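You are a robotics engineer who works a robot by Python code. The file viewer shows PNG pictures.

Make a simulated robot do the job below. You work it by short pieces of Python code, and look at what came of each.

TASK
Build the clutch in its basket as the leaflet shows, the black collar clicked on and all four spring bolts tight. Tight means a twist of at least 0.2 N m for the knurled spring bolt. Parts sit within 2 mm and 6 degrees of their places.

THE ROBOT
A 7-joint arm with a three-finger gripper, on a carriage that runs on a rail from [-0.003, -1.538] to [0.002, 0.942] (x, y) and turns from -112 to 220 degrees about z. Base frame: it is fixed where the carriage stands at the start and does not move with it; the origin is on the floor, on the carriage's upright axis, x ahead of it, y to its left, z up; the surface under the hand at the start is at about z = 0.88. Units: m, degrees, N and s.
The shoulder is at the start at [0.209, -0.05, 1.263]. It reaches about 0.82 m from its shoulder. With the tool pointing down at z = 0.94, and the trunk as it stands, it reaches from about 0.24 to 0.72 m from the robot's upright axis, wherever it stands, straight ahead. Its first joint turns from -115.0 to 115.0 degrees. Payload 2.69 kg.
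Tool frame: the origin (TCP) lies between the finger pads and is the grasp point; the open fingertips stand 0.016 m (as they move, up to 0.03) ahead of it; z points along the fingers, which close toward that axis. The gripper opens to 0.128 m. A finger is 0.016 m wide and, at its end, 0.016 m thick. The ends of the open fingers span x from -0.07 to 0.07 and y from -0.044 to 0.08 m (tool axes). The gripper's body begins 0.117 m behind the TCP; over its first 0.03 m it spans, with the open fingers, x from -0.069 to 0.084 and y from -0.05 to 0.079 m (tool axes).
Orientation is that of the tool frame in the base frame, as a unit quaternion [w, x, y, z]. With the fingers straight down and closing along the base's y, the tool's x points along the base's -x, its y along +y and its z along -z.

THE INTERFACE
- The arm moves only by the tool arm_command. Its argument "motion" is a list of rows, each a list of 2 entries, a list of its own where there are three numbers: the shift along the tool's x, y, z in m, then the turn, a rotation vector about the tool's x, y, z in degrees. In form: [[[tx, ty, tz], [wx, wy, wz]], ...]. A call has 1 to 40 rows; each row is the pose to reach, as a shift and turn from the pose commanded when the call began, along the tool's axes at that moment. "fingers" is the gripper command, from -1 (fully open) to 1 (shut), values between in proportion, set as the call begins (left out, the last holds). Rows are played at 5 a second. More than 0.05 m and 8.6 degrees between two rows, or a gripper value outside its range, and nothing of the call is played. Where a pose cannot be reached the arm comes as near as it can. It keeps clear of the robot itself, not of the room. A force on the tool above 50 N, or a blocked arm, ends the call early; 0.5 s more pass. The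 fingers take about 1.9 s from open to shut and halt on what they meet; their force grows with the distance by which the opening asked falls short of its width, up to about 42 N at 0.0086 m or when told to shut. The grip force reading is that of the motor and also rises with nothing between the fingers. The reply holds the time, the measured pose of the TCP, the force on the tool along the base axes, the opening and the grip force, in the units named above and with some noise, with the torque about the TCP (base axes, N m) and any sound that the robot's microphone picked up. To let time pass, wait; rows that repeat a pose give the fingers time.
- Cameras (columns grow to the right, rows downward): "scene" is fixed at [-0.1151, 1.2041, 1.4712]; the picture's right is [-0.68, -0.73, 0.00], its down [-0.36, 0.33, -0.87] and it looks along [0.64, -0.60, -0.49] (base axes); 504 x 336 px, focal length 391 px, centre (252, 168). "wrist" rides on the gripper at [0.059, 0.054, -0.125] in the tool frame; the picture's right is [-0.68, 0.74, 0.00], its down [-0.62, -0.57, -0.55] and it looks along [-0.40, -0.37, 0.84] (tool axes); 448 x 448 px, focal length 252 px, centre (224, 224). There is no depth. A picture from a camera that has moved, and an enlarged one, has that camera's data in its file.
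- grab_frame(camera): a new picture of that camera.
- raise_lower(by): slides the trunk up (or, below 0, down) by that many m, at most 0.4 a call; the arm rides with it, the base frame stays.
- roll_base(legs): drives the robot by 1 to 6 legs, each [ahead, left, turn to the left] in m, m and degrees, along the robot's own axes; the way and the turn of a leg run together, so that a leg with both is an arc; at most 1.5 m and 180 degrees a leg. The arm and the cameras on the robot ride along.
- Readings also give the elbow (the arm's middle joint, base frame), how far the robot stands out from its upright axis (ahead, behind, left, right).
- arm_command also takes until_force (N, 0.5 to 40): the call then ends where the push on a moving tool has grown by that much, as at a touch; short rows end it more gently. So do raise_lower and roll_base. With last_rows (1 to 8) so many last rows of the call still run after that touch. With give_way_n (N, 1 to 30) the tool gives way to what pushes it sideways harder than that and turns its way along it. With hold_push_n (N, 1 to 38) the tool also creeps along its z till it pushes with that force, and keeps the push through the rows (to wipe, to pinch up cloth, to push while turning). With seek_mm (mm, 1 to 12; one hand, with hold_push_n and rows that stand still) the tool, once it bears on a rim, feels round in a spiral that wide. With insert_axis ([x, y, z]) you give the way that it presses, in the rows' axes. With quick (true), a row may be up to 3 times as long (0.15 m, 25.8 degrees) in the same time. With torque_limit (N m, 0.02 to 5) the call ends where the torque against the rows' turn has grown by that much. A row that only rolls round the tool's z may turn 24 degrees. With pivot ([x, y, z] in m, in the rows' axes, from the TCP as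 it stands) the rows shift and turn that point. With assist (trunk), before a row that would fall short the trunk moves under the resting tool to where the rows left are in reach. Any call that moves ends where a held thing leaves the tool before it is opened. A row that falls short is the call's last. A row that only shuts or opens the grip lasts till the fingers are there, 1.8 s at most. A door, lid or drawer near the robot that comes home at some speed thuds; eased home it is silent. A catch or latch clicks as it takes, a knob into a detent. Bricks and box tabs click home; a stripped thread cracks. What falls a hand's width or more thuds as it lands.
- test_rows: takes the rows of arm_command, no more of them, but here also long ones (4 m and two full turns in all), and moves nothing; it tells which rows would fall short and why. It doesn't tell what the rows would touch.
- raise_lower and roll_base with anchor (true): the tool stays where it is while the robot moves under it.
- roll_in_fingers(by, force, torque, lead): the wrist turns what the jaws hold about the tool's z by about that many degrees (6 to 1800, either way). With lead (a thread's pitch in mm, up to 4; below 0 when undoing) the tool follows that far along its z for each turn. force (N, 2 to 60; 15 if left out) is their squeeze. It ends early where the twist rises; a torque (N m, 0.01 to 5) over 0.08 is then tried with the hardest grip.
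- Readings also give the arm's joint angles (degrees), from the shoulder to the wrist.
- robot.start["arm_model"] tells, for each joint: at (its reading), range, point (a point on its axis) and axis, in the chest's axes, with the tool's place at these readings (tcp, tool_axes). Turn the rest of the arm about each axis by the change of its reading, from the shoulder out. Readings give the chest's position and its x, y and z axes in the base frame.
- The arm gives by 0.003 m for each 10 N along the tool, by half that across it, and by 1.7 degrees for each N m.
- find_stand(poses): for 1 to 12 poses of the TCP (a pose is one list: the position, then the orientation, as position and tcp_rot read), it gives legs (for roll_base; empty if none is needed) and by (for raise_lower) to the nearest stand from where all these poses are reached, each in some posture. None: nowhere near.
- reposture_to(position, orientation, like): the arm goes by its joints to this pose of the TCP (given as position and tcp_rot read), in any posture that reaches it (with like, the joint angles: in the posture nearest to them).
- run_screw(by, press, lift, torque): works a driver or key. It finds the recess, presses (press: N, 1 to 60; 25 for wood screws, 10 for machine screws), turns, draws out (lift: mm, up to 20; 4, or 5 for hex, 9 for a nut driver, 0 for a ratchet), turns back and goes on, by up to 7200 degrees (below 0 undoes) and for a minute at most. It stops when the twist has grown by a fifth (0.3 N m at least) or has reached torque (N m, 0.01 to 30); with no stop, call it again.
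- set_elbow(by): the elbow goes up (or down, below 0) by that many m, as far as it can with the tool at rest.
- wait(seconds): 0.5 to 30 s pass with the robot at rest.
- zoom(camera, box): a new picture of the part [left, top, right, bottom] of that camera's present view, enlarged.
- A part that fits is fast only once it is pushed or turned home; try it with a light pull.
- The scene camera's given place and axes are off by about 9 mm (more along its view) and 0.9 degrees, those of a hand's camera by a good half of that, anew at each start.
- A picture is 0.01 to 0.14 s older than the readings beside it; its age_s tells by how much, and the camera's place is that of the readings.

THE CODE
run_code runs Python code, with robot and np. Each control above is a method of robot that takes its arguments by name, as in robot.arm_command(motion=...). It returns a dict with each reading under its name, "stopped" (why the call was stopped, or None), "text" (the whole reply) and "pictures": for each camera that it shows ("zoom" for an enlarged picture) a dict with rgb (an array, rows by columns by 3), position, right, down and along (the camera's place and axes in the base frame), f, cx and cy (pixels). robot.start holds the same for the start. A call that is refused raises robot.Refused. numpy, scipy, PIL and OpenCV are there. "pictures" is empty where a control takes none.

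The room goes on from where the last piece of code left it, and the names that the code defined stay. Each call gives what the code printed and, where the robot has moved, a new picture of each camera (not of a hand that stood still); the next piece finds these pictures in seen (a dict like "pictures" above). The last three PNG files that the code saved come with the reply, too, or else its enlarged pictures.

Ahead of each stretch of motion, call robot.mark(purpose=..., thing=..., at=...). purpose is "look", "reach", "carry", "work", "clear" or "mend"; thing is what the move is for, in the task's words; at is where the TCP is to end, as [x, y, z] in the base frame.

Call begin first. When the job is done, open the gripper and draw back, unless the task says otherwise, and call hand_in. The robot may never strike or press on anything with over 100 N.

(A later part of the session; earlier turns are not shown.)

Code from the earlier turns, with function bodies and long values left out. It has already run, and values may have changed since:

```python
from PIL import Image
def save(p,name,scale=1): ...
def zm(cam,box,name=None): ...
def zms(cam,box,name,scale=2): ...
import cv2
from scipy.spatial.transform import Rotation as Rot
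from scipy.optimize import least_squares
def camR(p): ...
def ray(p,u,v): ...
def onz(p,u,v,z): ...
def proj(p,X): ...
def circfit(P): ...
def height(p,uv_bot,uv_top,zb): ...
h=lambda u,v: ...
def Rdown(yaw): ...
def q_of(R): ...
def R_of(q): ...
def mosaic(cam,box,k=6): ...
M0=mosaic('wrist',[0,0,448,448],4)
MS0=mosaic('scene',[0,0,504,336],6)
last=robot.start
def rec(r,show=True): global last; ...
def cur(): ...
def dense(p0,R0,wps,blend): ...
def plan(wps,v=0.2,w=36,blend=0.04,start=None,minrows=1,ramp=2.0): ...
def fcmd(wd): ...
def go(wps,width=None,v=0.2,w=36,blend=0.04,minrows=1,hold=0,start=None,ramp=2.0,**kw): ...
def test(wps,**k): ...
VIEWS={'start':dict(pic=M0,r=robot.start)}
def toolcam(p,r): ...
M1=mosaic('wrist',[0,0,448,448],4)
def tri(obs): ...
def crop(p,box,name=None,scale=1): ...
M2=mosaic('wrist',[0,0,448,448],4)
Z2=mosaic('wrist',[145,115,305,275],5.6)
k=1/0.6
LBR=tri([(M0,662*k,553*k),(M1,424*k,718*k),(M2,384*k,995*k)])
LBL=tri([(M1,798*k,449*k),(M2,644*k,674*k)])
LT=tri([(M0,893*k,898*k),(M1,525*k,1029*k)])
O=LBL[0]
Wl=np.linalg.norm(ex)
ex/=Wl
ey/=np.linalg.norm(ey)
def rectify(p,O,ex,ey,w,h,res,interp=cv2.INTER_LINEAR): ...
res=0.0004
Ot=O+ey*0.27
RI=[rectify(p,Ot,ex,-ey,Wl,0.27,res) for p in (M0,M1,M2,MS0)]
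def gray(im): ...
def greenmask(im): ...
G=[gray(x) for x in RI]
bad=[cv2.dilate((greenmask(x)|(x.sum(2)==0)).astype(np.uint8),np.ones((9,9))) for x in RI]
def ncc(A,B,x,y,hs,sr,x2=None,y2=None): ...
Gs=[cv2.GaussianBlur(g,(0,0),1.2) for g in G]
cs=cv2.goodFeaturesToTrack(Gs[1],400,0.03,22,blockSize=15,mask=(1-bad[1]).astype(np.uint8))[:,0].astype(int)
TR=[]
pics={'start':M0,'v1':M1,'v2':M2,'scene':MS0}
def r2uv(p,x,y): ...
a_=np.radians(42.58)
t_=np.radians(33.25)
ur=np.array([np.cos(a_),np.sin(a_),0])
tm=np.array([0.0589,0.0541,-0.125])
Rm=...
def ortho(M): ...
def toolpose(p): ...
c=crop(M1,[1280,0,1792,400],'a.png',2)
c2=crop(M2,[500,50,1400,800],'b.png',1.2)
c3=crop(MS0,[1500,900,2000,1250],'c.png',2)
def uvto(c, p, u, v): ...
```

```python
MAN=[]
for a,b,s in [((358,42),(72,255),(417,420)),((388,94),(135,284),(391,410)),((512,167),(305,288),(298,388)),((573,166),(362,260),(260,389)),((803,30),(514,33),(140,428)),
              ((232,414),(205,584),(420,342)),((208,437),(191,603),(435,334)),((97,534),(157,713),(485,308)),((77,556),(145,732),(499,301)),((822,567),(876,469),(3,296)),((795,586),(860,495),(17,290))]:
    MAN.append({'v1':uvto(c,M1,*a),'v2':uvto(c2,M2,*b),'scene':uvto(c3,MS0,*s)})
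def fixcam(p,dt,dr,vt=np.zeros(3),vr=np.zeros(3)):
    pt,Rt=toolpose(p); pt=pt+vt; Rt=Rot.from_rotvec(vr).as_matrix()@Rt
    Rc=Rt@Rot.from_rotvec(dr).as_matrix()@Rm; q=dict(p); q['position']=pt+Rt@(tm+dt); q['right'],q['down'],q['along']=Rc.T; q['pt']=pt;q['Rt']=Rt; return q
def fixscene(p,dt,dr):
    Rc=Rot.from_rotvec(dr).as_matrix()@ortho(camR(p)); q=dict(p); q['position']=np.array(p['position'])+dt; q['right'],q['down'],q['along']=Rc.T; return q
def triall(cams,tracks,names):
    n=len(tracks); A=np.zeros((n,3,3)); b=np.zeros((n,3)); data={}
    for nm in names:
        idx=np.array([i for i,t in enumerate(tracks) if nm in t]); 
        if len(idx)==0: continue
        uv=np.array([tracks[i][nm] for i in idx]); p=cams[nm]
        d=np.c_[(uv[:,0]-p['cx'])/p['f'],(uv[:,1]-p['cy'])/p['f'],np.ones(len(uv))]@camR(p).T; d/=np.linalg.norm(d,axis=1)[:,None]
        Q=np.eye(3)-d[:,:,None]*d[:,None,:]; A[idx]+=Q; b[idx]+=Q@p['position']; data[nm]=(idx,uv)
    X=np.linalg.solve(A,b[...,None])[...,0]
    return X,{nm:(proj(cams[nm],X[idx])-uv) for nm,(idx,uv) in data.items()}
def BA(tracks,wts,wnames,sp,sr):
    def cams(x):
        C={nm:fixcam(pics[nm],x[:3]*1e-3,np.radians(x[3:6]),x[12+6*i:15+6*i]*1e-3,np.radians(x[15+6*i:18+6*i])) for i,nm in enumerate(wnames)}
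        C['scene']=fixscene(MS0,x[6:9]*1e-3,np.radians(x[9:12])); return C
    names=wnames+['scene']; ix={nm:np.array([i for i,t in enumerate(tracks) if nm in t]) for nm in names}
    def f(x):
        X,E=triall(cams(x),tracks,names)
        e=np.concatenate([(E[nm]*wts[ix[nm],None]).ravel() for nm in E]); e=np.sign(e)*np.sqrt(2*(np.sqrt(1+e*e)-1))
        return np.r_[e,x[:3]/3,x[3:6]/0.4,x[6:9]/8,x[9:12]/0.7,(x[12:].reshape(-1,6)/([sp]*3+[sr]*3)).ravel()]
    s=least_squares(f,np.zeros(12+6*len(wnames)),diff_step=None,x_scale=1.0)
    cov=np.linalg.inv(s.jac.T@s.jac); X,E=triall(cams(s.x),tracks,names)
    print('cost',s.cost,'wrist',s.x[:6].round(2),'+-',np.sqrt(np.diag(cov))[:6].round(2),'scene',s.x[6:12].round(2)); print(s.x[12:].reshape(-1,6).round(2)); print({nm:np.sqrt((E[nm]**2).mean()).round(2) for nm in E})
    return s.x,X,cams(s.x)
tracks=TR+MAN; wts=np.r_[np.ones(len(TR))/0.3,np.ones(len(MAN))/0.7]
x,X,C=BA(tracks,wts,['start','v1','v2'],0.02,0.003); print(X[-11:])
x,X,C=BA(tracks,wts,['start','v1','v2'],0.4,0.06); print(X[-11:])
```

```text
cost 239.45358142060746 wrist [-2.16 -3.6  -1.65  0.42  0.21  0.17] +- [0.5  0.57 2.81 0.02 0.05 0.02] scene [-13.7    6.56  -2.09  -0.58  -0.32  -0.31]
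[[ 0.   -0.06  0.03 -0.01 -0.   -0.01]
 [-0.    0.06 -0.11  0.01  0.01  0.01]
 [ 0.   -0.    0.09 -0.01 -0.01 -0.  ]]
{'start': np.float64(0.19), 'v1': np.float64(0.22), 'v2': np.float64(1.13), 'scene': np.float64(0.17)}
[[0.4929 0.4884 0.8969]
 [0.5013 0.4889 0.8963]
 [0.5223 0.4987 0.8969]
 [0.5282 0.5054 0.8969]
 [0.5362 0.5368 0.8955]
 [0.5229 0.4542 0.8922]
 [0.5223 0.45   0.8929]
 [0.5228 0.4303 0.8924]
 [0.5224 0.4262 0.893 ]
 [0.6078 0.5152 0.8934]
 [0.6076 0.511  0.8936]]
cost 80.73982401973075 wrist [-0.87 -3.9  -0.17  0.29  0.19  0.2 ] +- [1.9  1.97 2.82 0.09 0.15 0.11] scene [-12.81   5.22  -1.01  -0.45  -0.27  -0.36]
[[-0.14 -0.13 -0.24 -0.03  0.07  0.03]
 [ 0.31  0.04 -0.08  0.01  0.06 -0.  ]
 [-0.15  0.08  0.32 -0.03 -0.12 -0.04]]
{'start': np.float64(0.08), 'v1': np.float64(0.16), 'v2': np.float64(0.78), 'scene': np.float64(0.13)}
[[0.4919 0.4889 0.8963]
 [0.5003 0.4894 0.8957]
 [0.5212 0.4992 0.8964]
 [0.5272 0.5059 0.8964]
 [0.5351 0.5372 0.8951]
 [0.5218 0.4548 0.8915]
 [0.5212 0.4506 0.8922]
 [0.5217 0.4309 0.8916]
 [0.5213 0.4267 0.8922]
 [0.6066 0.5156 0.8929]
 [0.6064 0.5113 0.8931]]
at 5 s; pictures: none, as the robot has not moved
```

```python
def toolpic(p,dt,dr):
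    Rc=Rot.from_rotvec(dr).as_matrix()@Rm; q=dict(p); q['position']=tm+dt; q['right'],q['down'],q['along']=Rc.T; return q
FA=np.radians([90,210,330])
def rays(p,uv):
    d=np.c_[(uv[:,0]-p['cx'])/p['f'],(uv[:,1]-p['cy'])/p['f'],np.ones(len(uv))]@camR(p).T; return np.array(p['position']),d/np.linalg.norm(d,axis=1)[:,None]
def finger_sd(o,d,ang,rho,zt,tilt,rf,fil):
    u=np.array([np.cos(ang),np.sin(ang),0]); ax=np.array([0,0,1.])*np.cos(tilt)+u*np.sin(tilt); T=u*rho+np.array([0,0,zt])
    oo=o-T; dp=d-np.outer(d@ax,ax); op=oo-ax*(oo@ax); t0=-(dp@op)/(dp*dp).sum(1)
    ts=t0[:,None]+np.linspace(-0.04,0.01,251)[None]
    P=oo+ts[...,None]*d[:,None]; s=P@ax; r=np.linalg.norm(P-s[...,None]*ax,axis=2)
    a=r-(rf-fil); b=s+fil; sd=np.hypot(np.maximum(a,0),np.maximum(b,0))+np.minimum(np.maximum(a,b),0)-fil
    j=sd.argmin(1); return sd[np.arange(len(j)),j],s[np.arange(len(j)),j]
def green_edge(p):
    f=cv2.GaussianBlur(p['rgb'].astype(np.float32),(0,0),0.7)
    m=((f[...,1]>f[...,0]*1.3+2)&(f[...,2]<f[...,1]*1.2)).astype(np.uint8); m=cv2.morphologyEx(m,cv2.MORPH_CLOSE,np.ones((5,5))); m=cv2.morphologyEx(m,cv2.MORPH_OPEN,np.ones((5,5)))
    cs,_=cv2.findContours(m,cv2.RETR_EXTERNAL,cv2.CHAIN_APPROX_NONE)
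    return np.vstack([c_[:,0] for c_ in cs if len(c_)>200])[::3]+0.5
FD=[(M0,0.1283,0.016),(Z2,0.0517,0.029)]
dt0=np.array([-1,-3.9,0])*1e-3; dr0=np.radians([0.3,0.19,0.2])
sel=[]
for p,wd,zt in FD:
    E=green_edge(p); o,d=rays(toolpic(p,dt0,dr0),E); im=p['rgb'].copy(); ss=[]
    for a in FA:
        sd,s=finger_sd(o,d,a,wd/2+0.008,zt,0,0.008,0.002); m=(np.abs(sd)<0.005)&(s>-0.022); ss.append(E[m])
        for u,v in E[m]: cv2.circle(im,(int(u),int(v)),1,(255,0,0),-1)
        th=np.linspace(0,2*np.pi,60); 
        for u,v in proj(toolpic(p,dt0,dr0),np.c_[(wd/2+0.008)*np.cos(a)+0.008*np.cos(th),(wd/2+0.008)*np.sin(a)+0.008*np.sin(th),zt+0*th]): cv2.circle(im,(int(u),int(v)),1,(255,255,0),-1)
    sel.append(ss); Image.fromarray(im if p is Z2 else im[350:1400,200:1500]).save('a.png' if p is M0 else 'b.png')
```

```text
at 5 s; pictures: a.png, b.png
```

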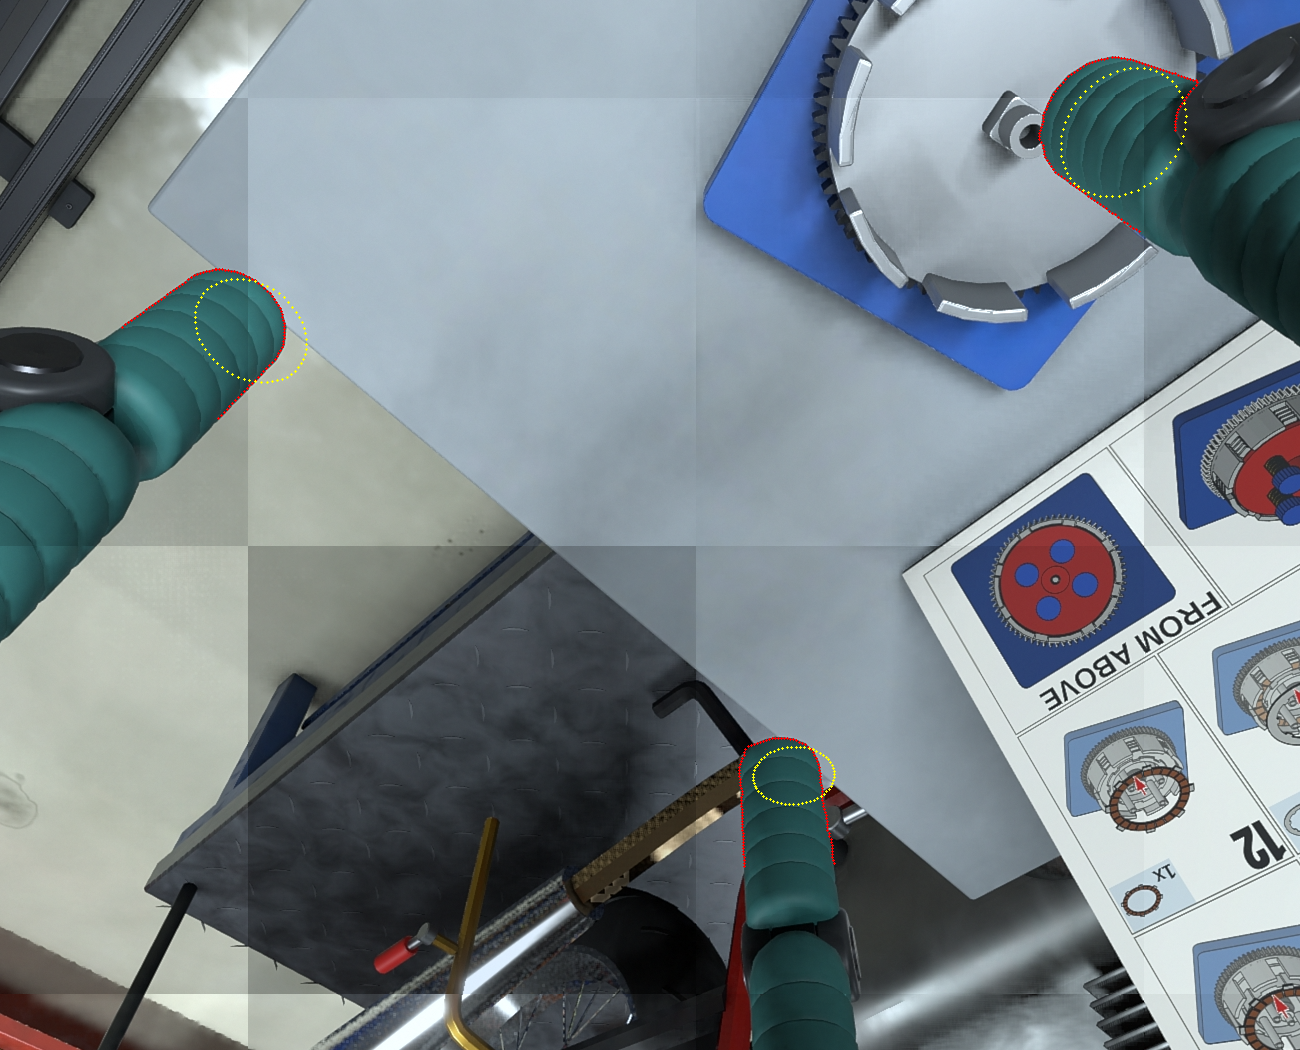

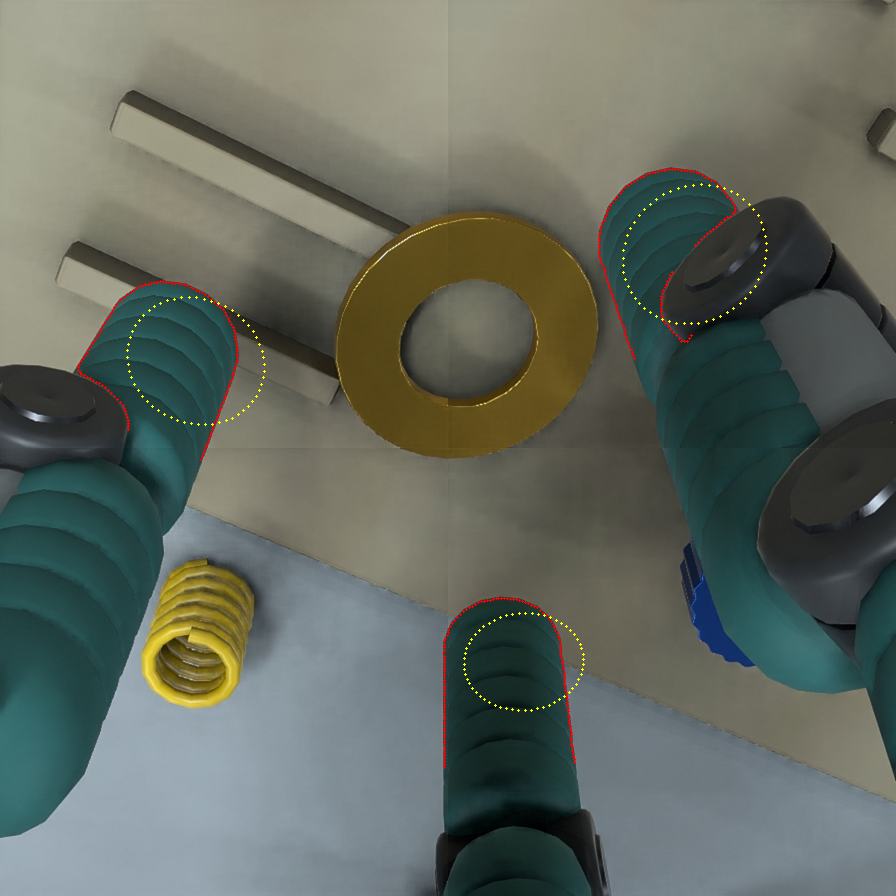

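```python
def ffit(FD,sel,prior_r=(0.3,0.19,0.2),sr=0.15,x0=None):
    def f(x):
        out=[]
        for i,(p,wd,zt) in enumerate(FD):
            q=toolpic(p,x[:3]*1e-3,np.radians(x[3:6]))
            for a,E in zip(FA,sel[i]):
                o,d=rays(q,E); sd,s=finger_sd(o,d,a,wd/2+0.008+x[8+3*i]*1e-3,zt+x[9+3*i]*1e-3,np.radians(x[10+3*i]),0.008+x[6]*1e-3,0.002+x[7]*1e-3)
                e=sd/0.00015; out.append(np.sign(e)*np.sqrt(np.log1p(e*e))*0.5)
        return np.r_[np.concatenate(out),(x[3:6]-prior_r)/sr,x[:3]/5,x[9]/0.3,x[8]/0.5]
    if x0 is None: x0=np.r_[0,0,0,prior_r,0,0,np.zeros(3*len(FD))]
    s=least_squares(f,x0,diff_step=None,x_scale=1.0,jac=lambda x:np.array([(f(x+0.02*e)-f(x-0.02*e))/0.04 for e in np.eye(len(x))]).T)
    cov=np.linalg.inv(s.jac.T@s.jac); print(s.cost,len(s.fun)); print(s.x.round(2)); print(np.sqrt(np.diag(cov)).round(2)); return s.x
xf=ffit(FD,sel)
xf2=ffit(FD,sel,sr=1.0,x0=xf)
```

```text
79.12326658668577 724
[-3.87 -2.89 -2.75  0.24  0.15  0.19 -0.2   0.55 -0.12  0.01 -1.22 -0.01  0.94 -1.37]
[0.43 0.43 1.18 0.1  0.08 0.03 0.05 0.84 0.46 0.3  0.26 0.22 0.35 0.21]
78.96636339405309 724
[-3.83 -3.04 -2.81  0.19  0.14  0.18 -0.2   0.59 -0.12  0.01 -1.19 -0.01  0.95 -1.36]
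[0.46 0.5  1.24 0.13 0.1  0.04 0.05 0.92 0.47 0.3  0.27 0.22 0.35 0.21]
at 5 s; pictures: none, as the robot has not moved
```

```python
CAL=dict(dt=xf[:3]*1e-3,dr=np.radians(xf[3:6]))
def BA2(tracks,wts,wnames,sp,sr,pr,spr):
    def cams(x):
        C={nm:fixcam(pics[nm],x[:3]*1e-3,np.radians(x[3:6]),x[12+6*i:15+6*i]*1e-3,np.radians(x[15+6*i:18+6*i])) for i,nm in enumerate(wnames)}
        C['scene']=fixscene(MS0,x[6:9]*1e-3,np.radians(x[9:12])); return C
    names=wnames+['scene']; ix={nm:np.array([i for i,t in enumerate(tracks) if nm in t]) for nm in names}
    def f(x):
        X,E=triall(cams(x),tracks,names)
        e=np.concatenate([(E[nm]*wts[ix[nm],None]).ravel() for nm in E]); e=np.sign(e)*np.sqrt(np.log1p(e*e))
        return np.r_[e,(x[:6]-pr)/spr,x[6:9]/8,x[9:12]/0.7,(x[12:].reshape(-1,6)/([sp]*3+[sr]*3)).ravel()]
    s=least_squares(f,np.r_[pr,-13,5,-2,-.45,-.27,-.36,np.zeros(6*len(wnames))])
    cov=np.linalg.inv(s.jac.T@s.jac); X,E=triall(cams(s.x),tracks,names)
    print('cost',s.cost,'wrist',s.x[:6].round(2),'+-',np.sqrt(np.diag(cov))[:6].round(2),'scene',s.x[6:12].round(2)); print(s.x[12:].reshape(-1,6).round(2)); print({nm:np.median(np.abs(E[nm])).round(2) for nm in E})
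    return s.x,X,cams(s.x)
x,X,C=BA2(tracks,wts,['start','v1','v2'],0.4,0.06,xf[:6],np.array([.4,.4,1,.1,.08,.04])); print(X[-11:])
SC=dict(dt=x[6:9]*1e-3,dr=np.radians(x[9:12]))
def like(q,p):
    o=dict(p)
    for k_ in ('position','right','down','along','pt','Rt'):
        if k_ in q: o[k_]=q[k_]
    return o
def fs(p): return fixscene(p,SC['dt'],SC['dr'])
from scipy.ndimage import map_coordinates
def circ(r,z,sgn=1,n=120,a0=0,a1=360,c=(0,0)):
    th=np.radians(np.linspace(a0,a1,n,endpoint=(a1-a0)<360)); P=np.c_[c[0]+r*np.cos(th),c[1]+r*np.sin(th),z+0*th]
    return P,np.c_[-np.sin(th),np.cos(th),0*th],sgn*np.c_[np.cos(th),np.sin(th),0*th]
def seg(A,B,N,n=6):
    A=np.array(A,float);B=np.array(B,float); s=np.linspace(0.15,0.85,n)[:,None]; T=(B-A)/np.linalg.norm(B-A)
    return A+s*(B-A),np.tile(T,(n,1)),np.tile(np.array(N,float),(n,1))
def pack(items):
    # item: (P,T,N,mode) mode 0 always; 1 only where wall faces camera; -1 only where wall faces away
    return [np.vstack([i[j] for i in items]) for j in range(3)]+[np.concatenate([np.full(len(i[0]),i[3]) for i in items])]
def poseR(x): return (Rot.from_rotvec(np.radians([x[3],x[4],0]))*Rot.from_euler('z',x[5],degrees=True)).as_matrix()
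def world(model,x):
    P,T,N,M=model(x[6:]); R=poseR(x); return P@R.T+x[:3]*1e-3,T@R.T,N@R.T,M
def prep(p):
    if 'blur' not in p or p['blur'].shape!=p['rgb'].shape:
        p['blur']=cv2.GaussianBlur(p['rgb'].astype(np.float32),(0,0),0.8)
        f=p['blur']; m=((f[...,1]>f[...,0]*1.3+2)&(f[...,2]<f[...,1]*1.2)).astype(np.uint8); m=cv2.morphologyEx(m,cv2.MORPH_OPEN,np.ones((5,5)))
        p['mask']=cv2.dilate(m,np.ones((9,9)))
    return p
def search(p,P,T,N,M,rng,thr=2.0):
    prep(p); uv=proj(p,P); t=proj(p,P+T*1e-4)-uv; t/=np.linalg.norm(t,axis=1)[:,None]; n=np.c_[t[:,1],-t[:,0]]
    face=((np.array(p['position'])-P)*N).sum(1)>0
    H,W=p['rgb'].shape[:2]; ok=((M==0)|((M==1)&face)|((M==-1)&~face))&(uv[:,0]>2)&(uv[:,0]<W-2)&(uv[:,1]>2)&(uv[:,1]<H-2)&(((P-p['position'])@p['along'])>0)
    if 'vis' in p: ok&=p['vis'](P,uv)
    s=np.arange(-rng-1,rng+1.01,0.5); prof=0
    for dtan in (-1.5,0,1.5):
        q=(uv[:,None]+s[None,:,None]*n[:,None]+dtan*t[:,None]-0.5).astype(np.float32)
        prof=prof+cv2.remap(p['blur'],q[...,0],q[...,1],cv2.INTER_LINEAR,borderMode=cv2.BORDER_REPLICATE)/3
    g=np.linalg.norm(prof[:,2:]-prof[:,:-2],axis=2)/np.sqrt(3); s=s[1:-1]
    pk=np.zeros_like(g,bool); pk[:,1:-1]=(g[:,1:-1]>=g[:,:-2])&(g[:,1:-1]>g[:,2:])
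    sc=np.where(pk,np.sqrt(g)*np.exp(-0.5*(s/(rng*0.8))**2),0); j=np.clip(sc.argmax(1),1,len(s)-2); i=np.arange(len(j))
    den=g[i,j-1]-2*g[i,j]+g[i,j+1]; off=s[j]+0.5*np.clip(0.5*(g[i,j-1]-g[i,j+1])/np.where(den<0,den,-1),-1,1)
    tg=uv+off[:,None]*n; ok&=(sc[i,j]>0)&(g[i,j]>thr)
    ii=np.clip(tg.astype(int),0,[W-1,H-1]); ok&=p['mask'][ii[:,1],ii[:,0]]==0
    return np.where(ok)[0],tg[ok],n[ok]
def fit(model,x0,views,free,rngs=(12,8,5,3,2.5),prior=None,verbose=True,thr=2.0):
    x=np.array(x0,float); free=list(free)
    for rng in rngs:
        P,T,N,M=world(model,x); obs=[search(p,P,T,N,M,rng,thr) for p in views]; sig=max(0.5,rng/5)
        def resid(y):
            z=x.copy(); z[free]=y; P=world(model,z)[0]
            return np.concatenate([((proj(p,P[i])-tg)*n).sum(1) for p,(i,tg,n) in zip(views,obs)])
        y=x[free].copy()
        for it in range(8):
            e=resid(y); J=np.array([(resid(y+1e-3*u)-e)/1e-3 for u in np.eye(len(y))]).T; w=1/(1+(e/sig)**2)/sig**2*0.25
            A=J.T@(J*w[:,None])+1e-4*np.eye(len(y)); b=-J.T@(w*e)
            for k_,(m_,s_) in (prior or {}).items():
                if k_ in free: j=free.index(k_); A[j,j]+=1/s_**2; b[j]+=(m_-y[j])/s_**2
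            y=y+np.linalg.solve(A,b)
        x[free]=y
    if verbose:
        sd=np.zeros(len(x)); sd[free]=np.sqrt(np.diag(np.linalg.inv(A)))
        print('fit',x.round(2),'\n +-',sd.round(2),'n',[len(o[0]) for o in obs],'inl',int((np.abs(e)<1).sum()),'med',np.median(np.abs(e)).round(2))
    return x
def overlay(p,P,name=None,scale=1,pad=30,col=(255,0,0),box=None):
    uv=proj(p,P)
    if box is None: box=[uv[:,0].min()-pad,uv[:,1].min()-pad,uv[:,0].max()+pad,uv[:,1].max()+pad]
    q=crop(p,box,None,scale); im=np.ascontiguousarray(q['rgb']).copy()
    for u,v in proj(q,P):
        if abs(u)<1e4 and abs(v)<1e4: cv2.circle(im,(int((u-0.5)*16),int((v-0.5)*16)),16,col,-1,cv2.LINE_AA,4)
    if name: Image.fromarray(im).save(name)
    return im
def show(model,x,p,name=None,scale=1,pad=30):
    P,T,N,M=world(model,x); face=((np.array(p['position'])-P)*N).sum(1)>0
    return overlay(p,P[(M==0)|((M==1)&face)|((M==-1)&~face)],name,scale,pad)
def side(ims,name):
    H=max(i.shape[0] for i in ims); Image.fromarray(np.hstack([np.pad(i,((0,H-i.shape[0]),(0,4),(0,0))) for i in ims])).save(name)
def m_ring(d):  # ro, ri, t (mm); origin at the top face
    ro,ri,t=np.array(d[:3])*1e-3
    return pack([circ(ro,0,1,90)+(-1,),circ(ro,-t,1,90)+(1,),circ(ri,0,-1,60)+(-1,),circ(ri,-t,-1,60)+(1,)])
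Vw=[like(C['v2'],Z2),C['v1'],C['scene']]
print(tri([(Vw[0],468,342),(Vw[2],*uvto(c3,MS0,281,238))]))
X0=tri([(Vw[0],468,342),(Vw[2],*uvto(c3,MS0,281,238))])[0]
xw=fit(m_ring,[*(X0*1e3),0,9,0,19,9.5,2.5],Vw,[0,1,2,3,4,6,7,8])
side([show(m_ring,xw,p,scale=s_) for p,s_ in zip(Vw,(1.5,3,4))],'a.png')
```

```text
cost 61.574298008963225 wrist [-3.8  -3.   -2.75  0.33  0.16  0.2 ] +- [0.39 0.39 0.99 0.06 0.07 0.04] scene [-8.93  4.68 -0.01 -0.5  -0.3  -0.37]
[[-0.14 -0.09 -0.18 -0.03  0.06  0.04]
 [ 0.37 -0.25 -0.25 -0.    0.06 -0.01]
 [-0.21  0.32  0.43 -0.03 -0.11 -0.04]]
{'start': np.float64(0.05), 'v1': np.float64(0.04), 'v2': np.float64(0.09), 'scene': np.float64(0.04)}
[[0.495  0.4889 0.8993]
 [0.5034 0.4894 0.8987]
 [0.5243 0.4992 0.8993]
 [0.5302 0.5058 0.8993]
 [0.5382 0.5371 0.898 ]
 [0.5249 0.4548 0.8945]
 [0.5243 0.4506 0.8952]
 [0.5247 0.4309 0.8946]
 [0.5244 0.4268 0.8953]
 [0.6095 0.5155 0.8959]
 [0.6093 0.5113 0.8961]]
(array([0.5815, 0.4453, 0.8967]), [array([-1.3,  0.5]), array([-0.4,  0. ])])
fit [582.15 444.65 895.84   0.28  11.92   0.    19.84  10.43   0.15] 
 +- [0.03 0.03 0.08 0.18 0.2  0.   0.03 0.04 0.12] n [150, 113, 150] inl 381 med 0.32
at 5 s; pictures: a.png
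```

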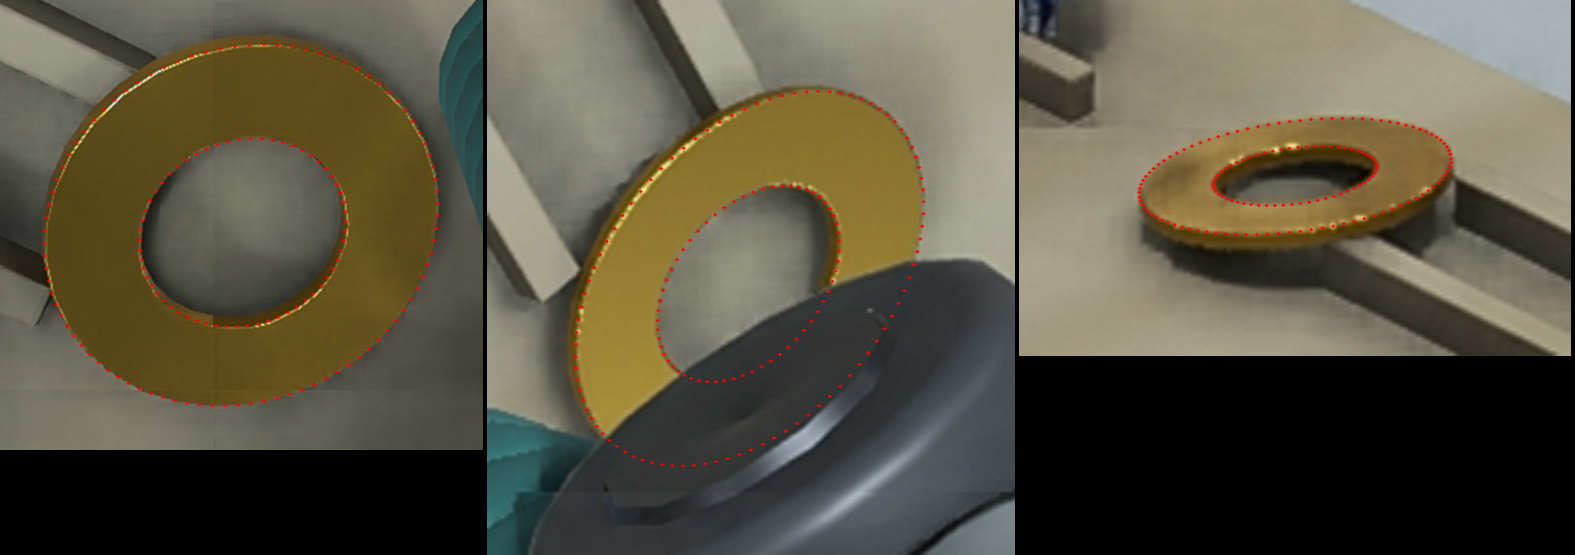

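```python
CAL=dict(dt=x[:3]*1e-3,dr=np.radians(x[3:6]))
POSES=[]
def snap(box=None,k=5.6,name=None):
    """calibrated wrist picture; pose = mean of reading and picture pose"""
    p=mosaic('wrist',box,k) if box is not None else robot.grab_frame(camera='wrist')['pictures']['wrist']
    pt,Rt=toolpose(p); pr,Rr=cur()
    dv=(Rr*Rot.from_matrix(Rt).inv()).as_rotvec(); POSES.append((pr-pt,np.degrees(dv)))
    q=fixcam(p,CAL['dt'],CAL['dr'],0.5*(pr-pt),0.4*dv); q['raw']=p; q['r']=last
    if name: VIEWS[name]=q
    return q
def st(q): return q['pt'],Rot.from_matrix(q['Rt'])
print(C['v2']['pt'])
r=go([([0.5819,0.4447,0.928],Rdown(-23.5))],start=st(C['v2']),v=0.1,hold=1)
q=snap([145,115,305,275],name='w3'); print(q['pt'],POSES[-1])
xw2=fit(m_ring,[*xw[:6],19.84,10.43,0.15],[q],[0,1,2]); show(m_ring,xw2,q,'a.png',pad=300);
```

```text
[0.5763 0.4502 0.965 ]
t 5.8 pos [0.5813 0.4442 0.9277] yaw/ry/rx [-23.65   0.04   0.36] F [-0.1, -0.2, 0.7] M [-0.04, 0.0, 0.03] w 0.0517 ff 0.1 stop None
    joint angles: [-1.9, -20.0, 58.1, 97.4, -6.5, 28.1, 37.4] | joints allow a turn about the tool's z of: [140.0, -210.0] | trunk travel left (down, up): [-0.9, 0.09] | robot x, y, heading: [0.0014, 0.2988, -0.0]
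[0.5816 0.4444 0.9275] (array([-0.0006, -0.0005,  0.0004]), array([0.0391, 0.0679, 0.0338]))
fit [582.12 444.17 895.78   0.28  11.92   0.    19.84  10.43   0.15] 
 +- [0.1  0.19 0.46 0.   0.   0.   0.   0.   0.  ] n [11] inl 8 med 0.27
at 6 s; pictures: scene, wrist, a.png
```

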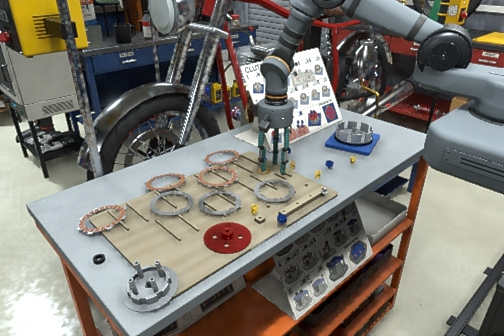

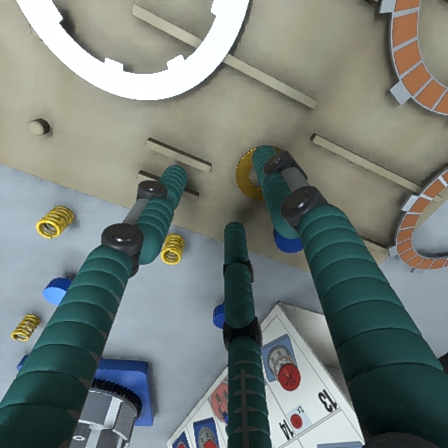

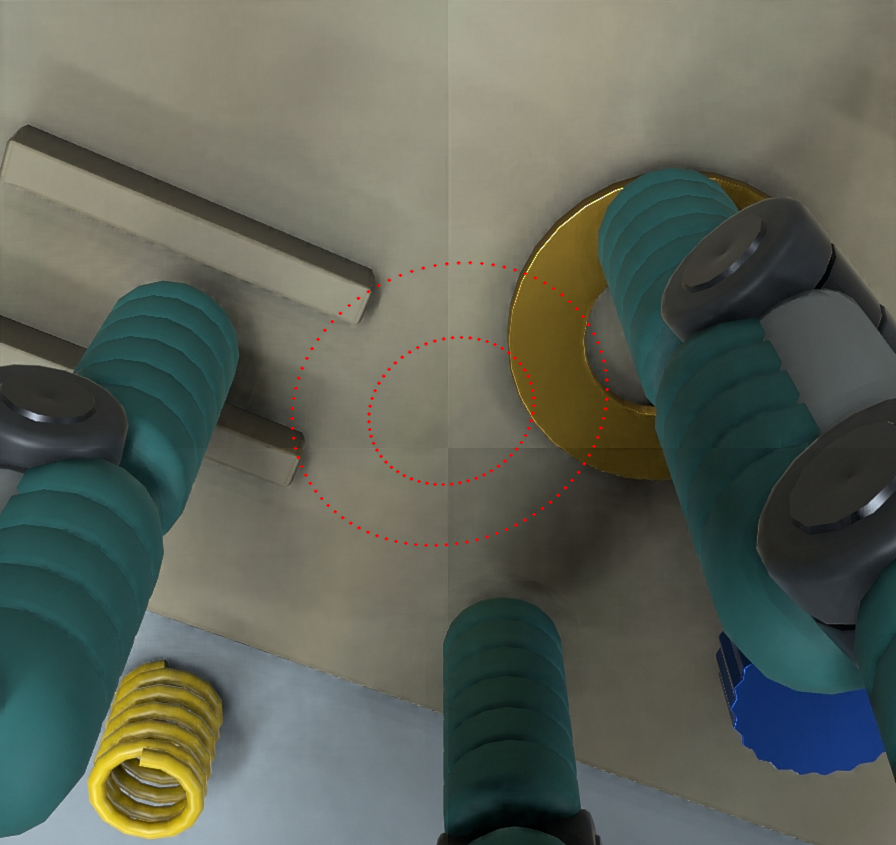

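```python
sg=fs(zm('scene',[235,130,319,186])); save(sg,'a.png',2)
q=snap([215,115,375,275],name='w3b'); save(q,'b.png')
print(last['text'])
```

```text
time: 5.8
position: [0.5813, 0.4442, 0.9277]
tcp_rot: [-0.001, 0.205, 0.979, 0.003]
contact_force: [-0.1, -0.2, 0.7]
moment: [-0.04, 0.0, 0.03]
width: 0.0517
finger_force: 0.1
joint angles: [-1.9, -20.0, 58.1, 97.4, -6.5, 28.1, 37.4]
elbow: [0.461, 0.3963, 1.4034]
joints allow a turn about the tool's z of: [140.0, -210.0]
trunk travel left (down, up): [-0.9, 0.09]
robot x, y, heading: [0.0014, 0.2988, -0.0]
stands out: [0.652, 0.219, 0.857, 2.044]
chest position: [0.001, 0.2953, 1.2821]
chest axes: [[1.0, -0.0059, -0.0001], [0.0059, 1.0, 0.0001], [0.0001, -0.0001, 1.0]]
at 6 s; pictures: a.png, b.png
```

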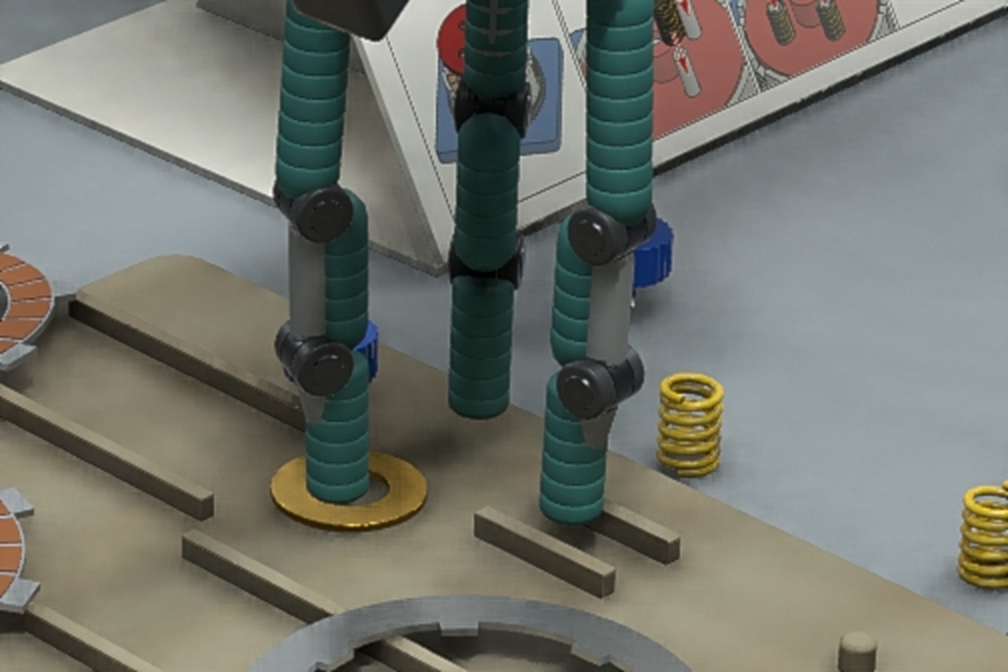

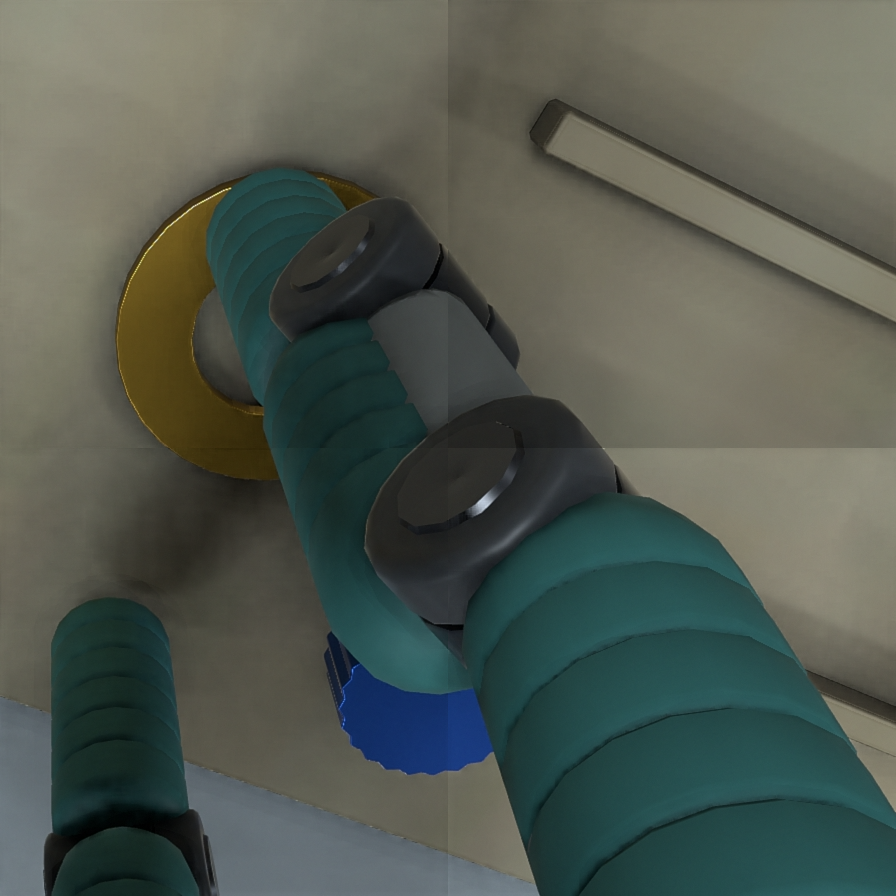

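```python
def m_ring(d):  # ro, ri, t (mm); origin at the top face
    ro,ri,t=np.array(d[:3])*1e-3
    return pack([circ(ro,0,1,90)+(0,),circ(ro,-t,1,90)+(1,),circ(ri,0,-1,60)+(0,),circ(ri,-t,-1,60)+(1,)])
X0=onz(sg,349/2,487/2,0.892); print(X0)
xw=fit(m_ring,[*(X0*1e3),0,0,0,19.84,10.43,3],[q,sg],[0,1,2,3,4,8],prior={8:(3,0.3)})
side([show(m_ring,xw,p,scale=s_) for p,s_ in zip([q,sg],(1.5,4))],'a.png')
MS1=mosaic('scene',[70,100,406,324],6)
ref=crop(MS0,[MS0['cx']-MS1['cx'],MS0['cy']-MS1['cy'],MS0['cx']-MS1['cx']+MS1['rgb'].shape[1],MS0['cy']-MS1['cy']+MS1['rgb'].shape[0]])
def nrm(im):
    g=gray(im); return (g-cv2.GaussianBlur(g,(0,0),12))/(cv2.GaussianBlur(g,(0,0),30)+20)
def diffpic(A,B,name,sc=0.7):
    a,b=nrm(A),nrm(B); im=np.clip(128+250*np.dstack([a,b,b]),0,255).astype(np.uint8); Image.fromarray(cv2.resize(im,None,fx=sc,fy=sc,interpolation=cv2.INTER_AREA)).save(name)
diffpic(ref['rgb'],MS1['rgb'],'b.png')
```

```text
[0.6035 0.4629 0.892 ]
fit [603.2  462.73 892.05   0.16   0.64   0.    19.84  10.43   2.29] 
 +- [0.03 0.04 0.1  0.22 0.33 0.   0.   0.   0.09] n [104, 146] inl 233 med 0.35
at 6 s; pictures: a.png, b.png
```

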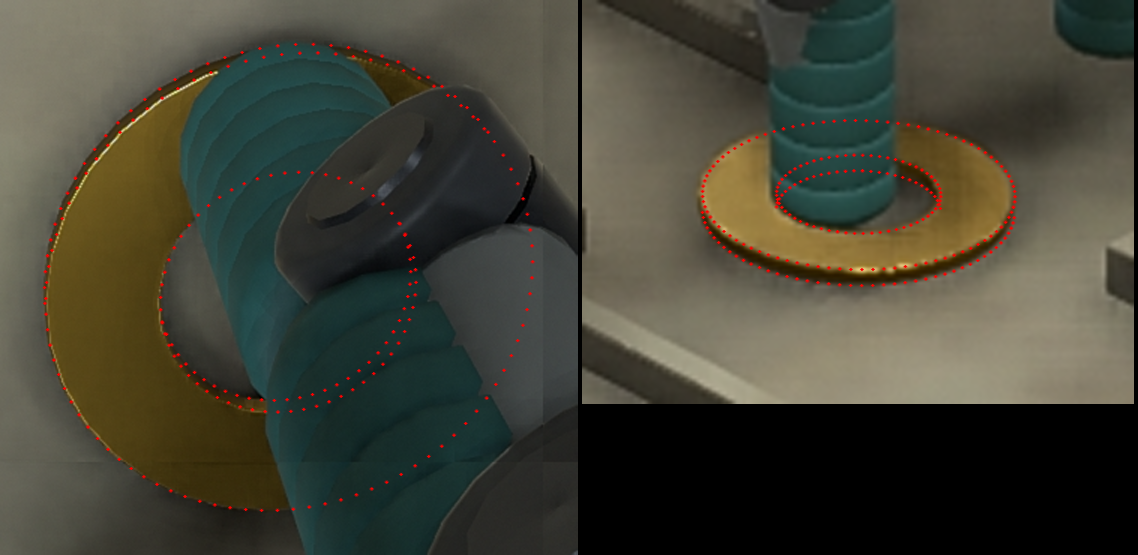

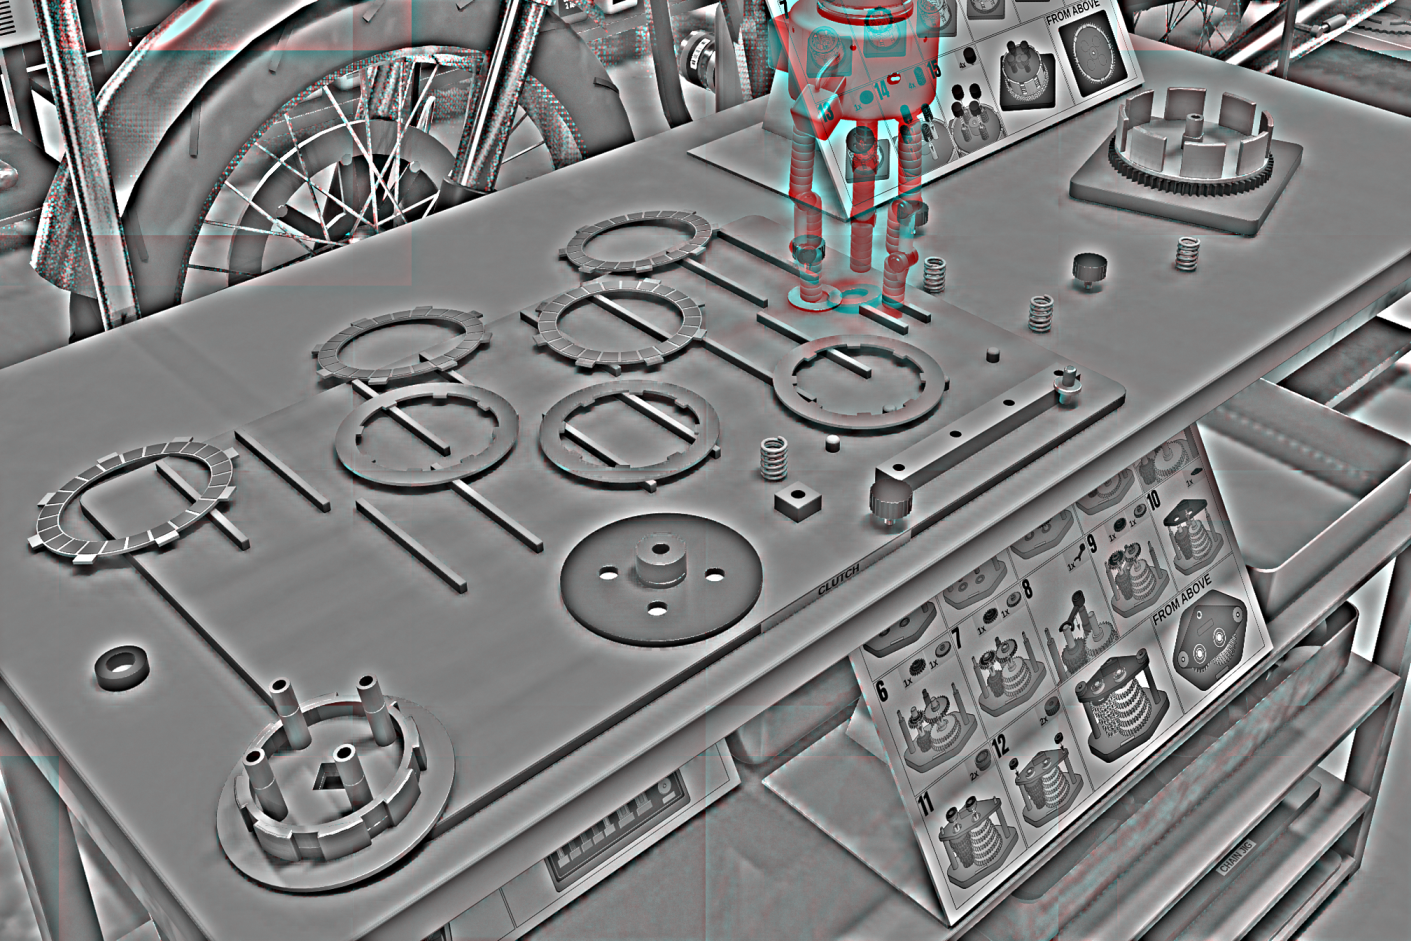

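```python
print('rail end',onz(q,566,110,0.895),onz(q,545,150,0.895))
qq=VIEWS['w3']; print('rail1 far end',onz(qq,372,287,0.895),onz(qq,357,324,0.895),'rail2',onz(qq,298,455,0.895),onz(qq,290,485,0.895))
MS0c=fs(MS0)
def m_cyl(d):  # r, h; origin top centre
    r_,h_=np.array(d[:2])*1e-3
    return pack([circ(r_,0,1,60)+(0,),circ(r_,-h_,1,60)+(1,)])
u,v=uvto(c3,MS0,151,92); X0=tri([(MS0c,u,v),(q,420,712)]); print(X0)
xb=fit(m_cyl,[*(X0[0]*1e3),0,0,0,11.5,11],[q,MS0c],[0,1,2,6,7])
side([show(m_cyl,xb,p,scale=s_) for p,s_ in zip([q,MS0c],(2,6))],'a.png')
```

```text
rail end [0.6186 0.4998 0.895 ] [0.619  0.4952 0.895 ]
rail1 far end [0.567  0.4551 0.895 ] [0.567  0.4501 0.895 ] rail2 [0.5666 0.4308 0.895 ] [0.5672 0.4263 0.895 ]
(array([0.6387, 0.4326, 0.9123]), [array([2.8, 0.2]), array([11.6, -2.7])])
fit [637.71 435.42 913.95   0.     0.     0.    12.1   11.39] 
 +- [0.13 0.16 0.18 0.   0.   0.   0.06 0.18] n [31, 90] inl 102 med 0.24
at 6 s; pictures: a.png
```

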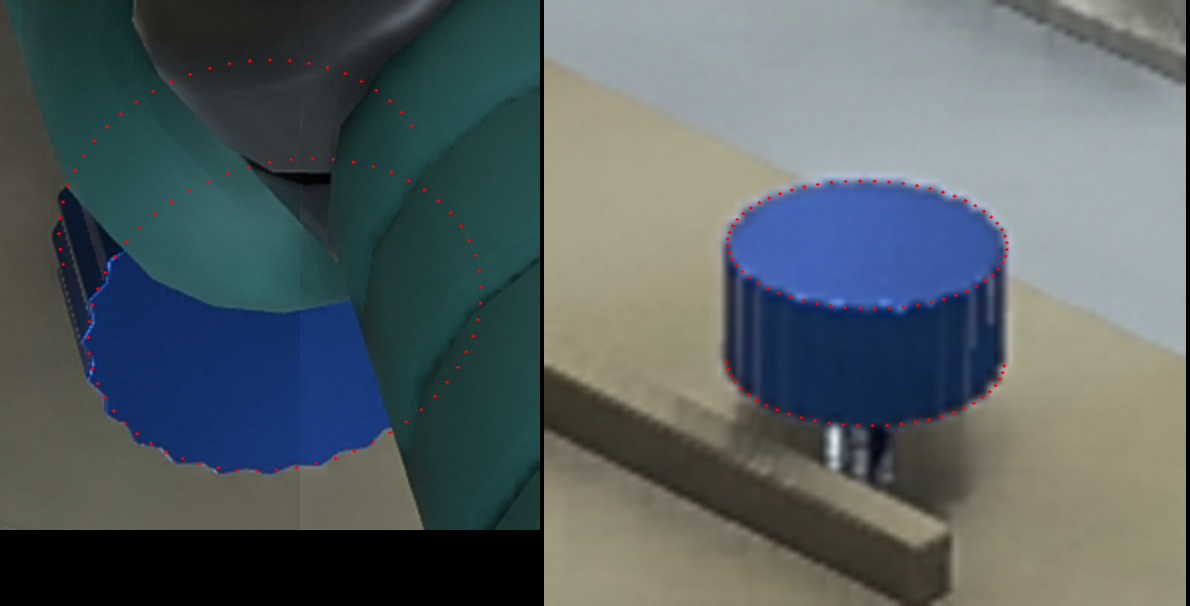

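```python
def topview(p,cx,cy,z,size,res=0.0002):
    return rectify(p,np.array([cx-size/2,cy+size/2,z]),np.array([1.,0,0]),np.array([0,-1.,0]),size,size,res)
def tv_draw(im,cx,cy,size,circles,res=0.0002,col=(255,0,0)):
    im=np.ascontiguousarray(im)
    for (x_,y_,r_) in circles: cv2.circle(im,(int((x_-cx+size/2)/res),int((cy+size/2-y_)/res)),int(r_/res),col,1,cv2.LINE_AA)
    return im
def fingers_xy(c,yaw,wd): return [(c[0]+(wd/2+0.008)*np.cos(np.radians(90+yaw+120*i)),c[1]+(wd/2+0.008)*np.sin(np.radians(90+yaw+120*i)),0.008) for i in range(3)]
cw=(0.6032,0.4627); cs_=fingers_xy(cw,-55,0.0517)+[(*cw,0.02),(0.6377,0.4354,0.012)]
side([tv_draw(topview(p,*cw,0.895,0.14),*cw,0.14,cs_) for p in (MS0c,C['v2'])],'a.png')
```

```text
at 6 s; pictures: a.png
```

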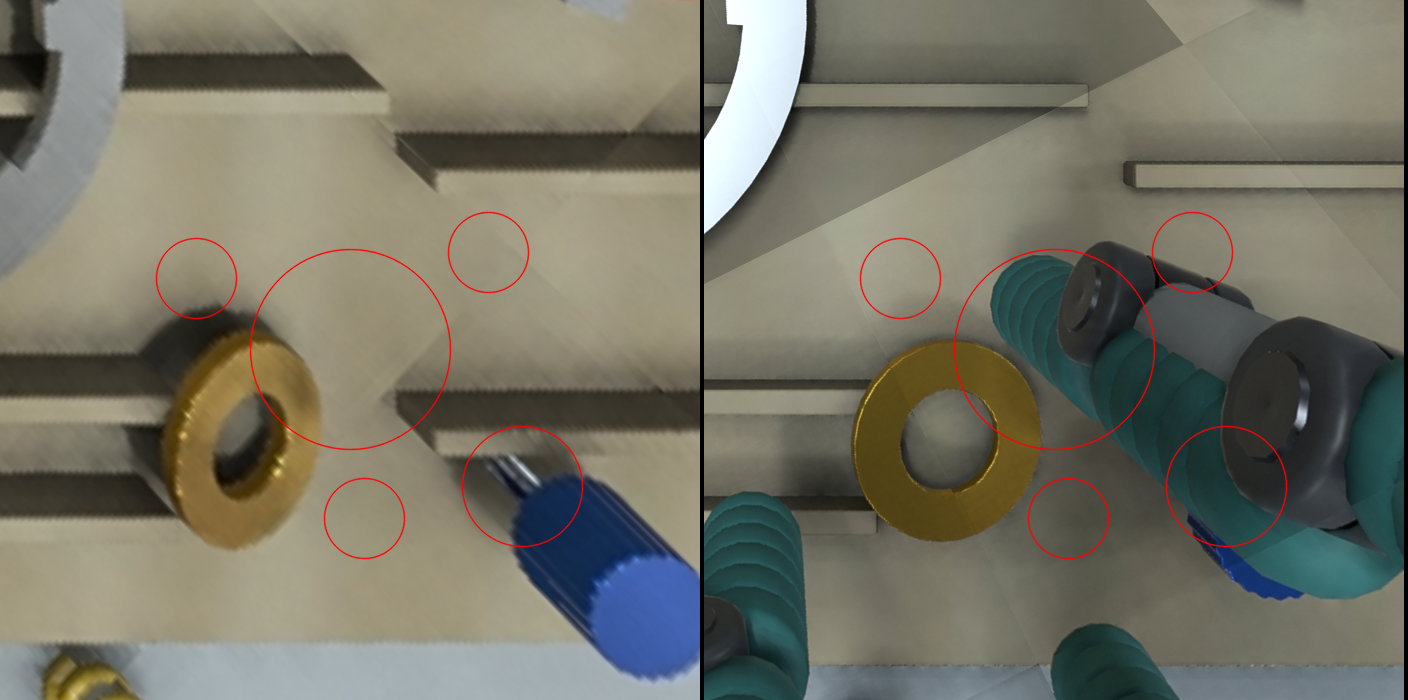

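```python
robot.mark(purpose='reach',thing='brass washer',at=[0.6032,0.4627,0.919])
r=go([([0.593,0.454,0.934],Rdown(-40)),([0.6032,0.4627,0.931],Rdown(-55)),([0.6032,0.4627,0.9235],Rdown(-55))],start=st(q),v=0.06,blend=0.006,hold=1)
q=snap([145,115,305,275],name='w4'); print(q['pt'],POSES[-1])
xw2=fit(m_ring,[*xw[:3],0,0,0,19.84,10.43,2.5],[q],[0,1]); show(m_ring,xw2,q,'a.png',pad=300);
```

```text
t 7.5 pos [0.6045 0.4637 0.9229] yaw/ry/rx [-55.03   0.46  -0.15] F [-0.6, 0.0, -0.5] M [-0.02, 0.02, 0.01] w 0.0517 ff 0.1 stop None
    joint angles: [-7.7, -13.6, 61.9, 88.0, -9.2, 35.4, 66.9] | joints allow a turn about the tool's z of: [110.0, -240.0] | trunk travel left (down, up): [-0.9, 0.09] | robot x, y, heading: [0.0014, 0.2988, -0.0]
[0.6051 0.4635 0.9231] (array([-0.0011,  0.0004, -0.0004]), array([ 0.0879,  0.1443, -0.1268]))
fit [604.25 463.   892.05   0.     0.     0.    19.84  10.43   2.5 ] 
 +- [0.02 0.02 0.   0.   0.   0.   0.   0.   0.  ] n [217] inl 142 med 0.77
at 8 s; pictures: scene, wrist, a.png
```

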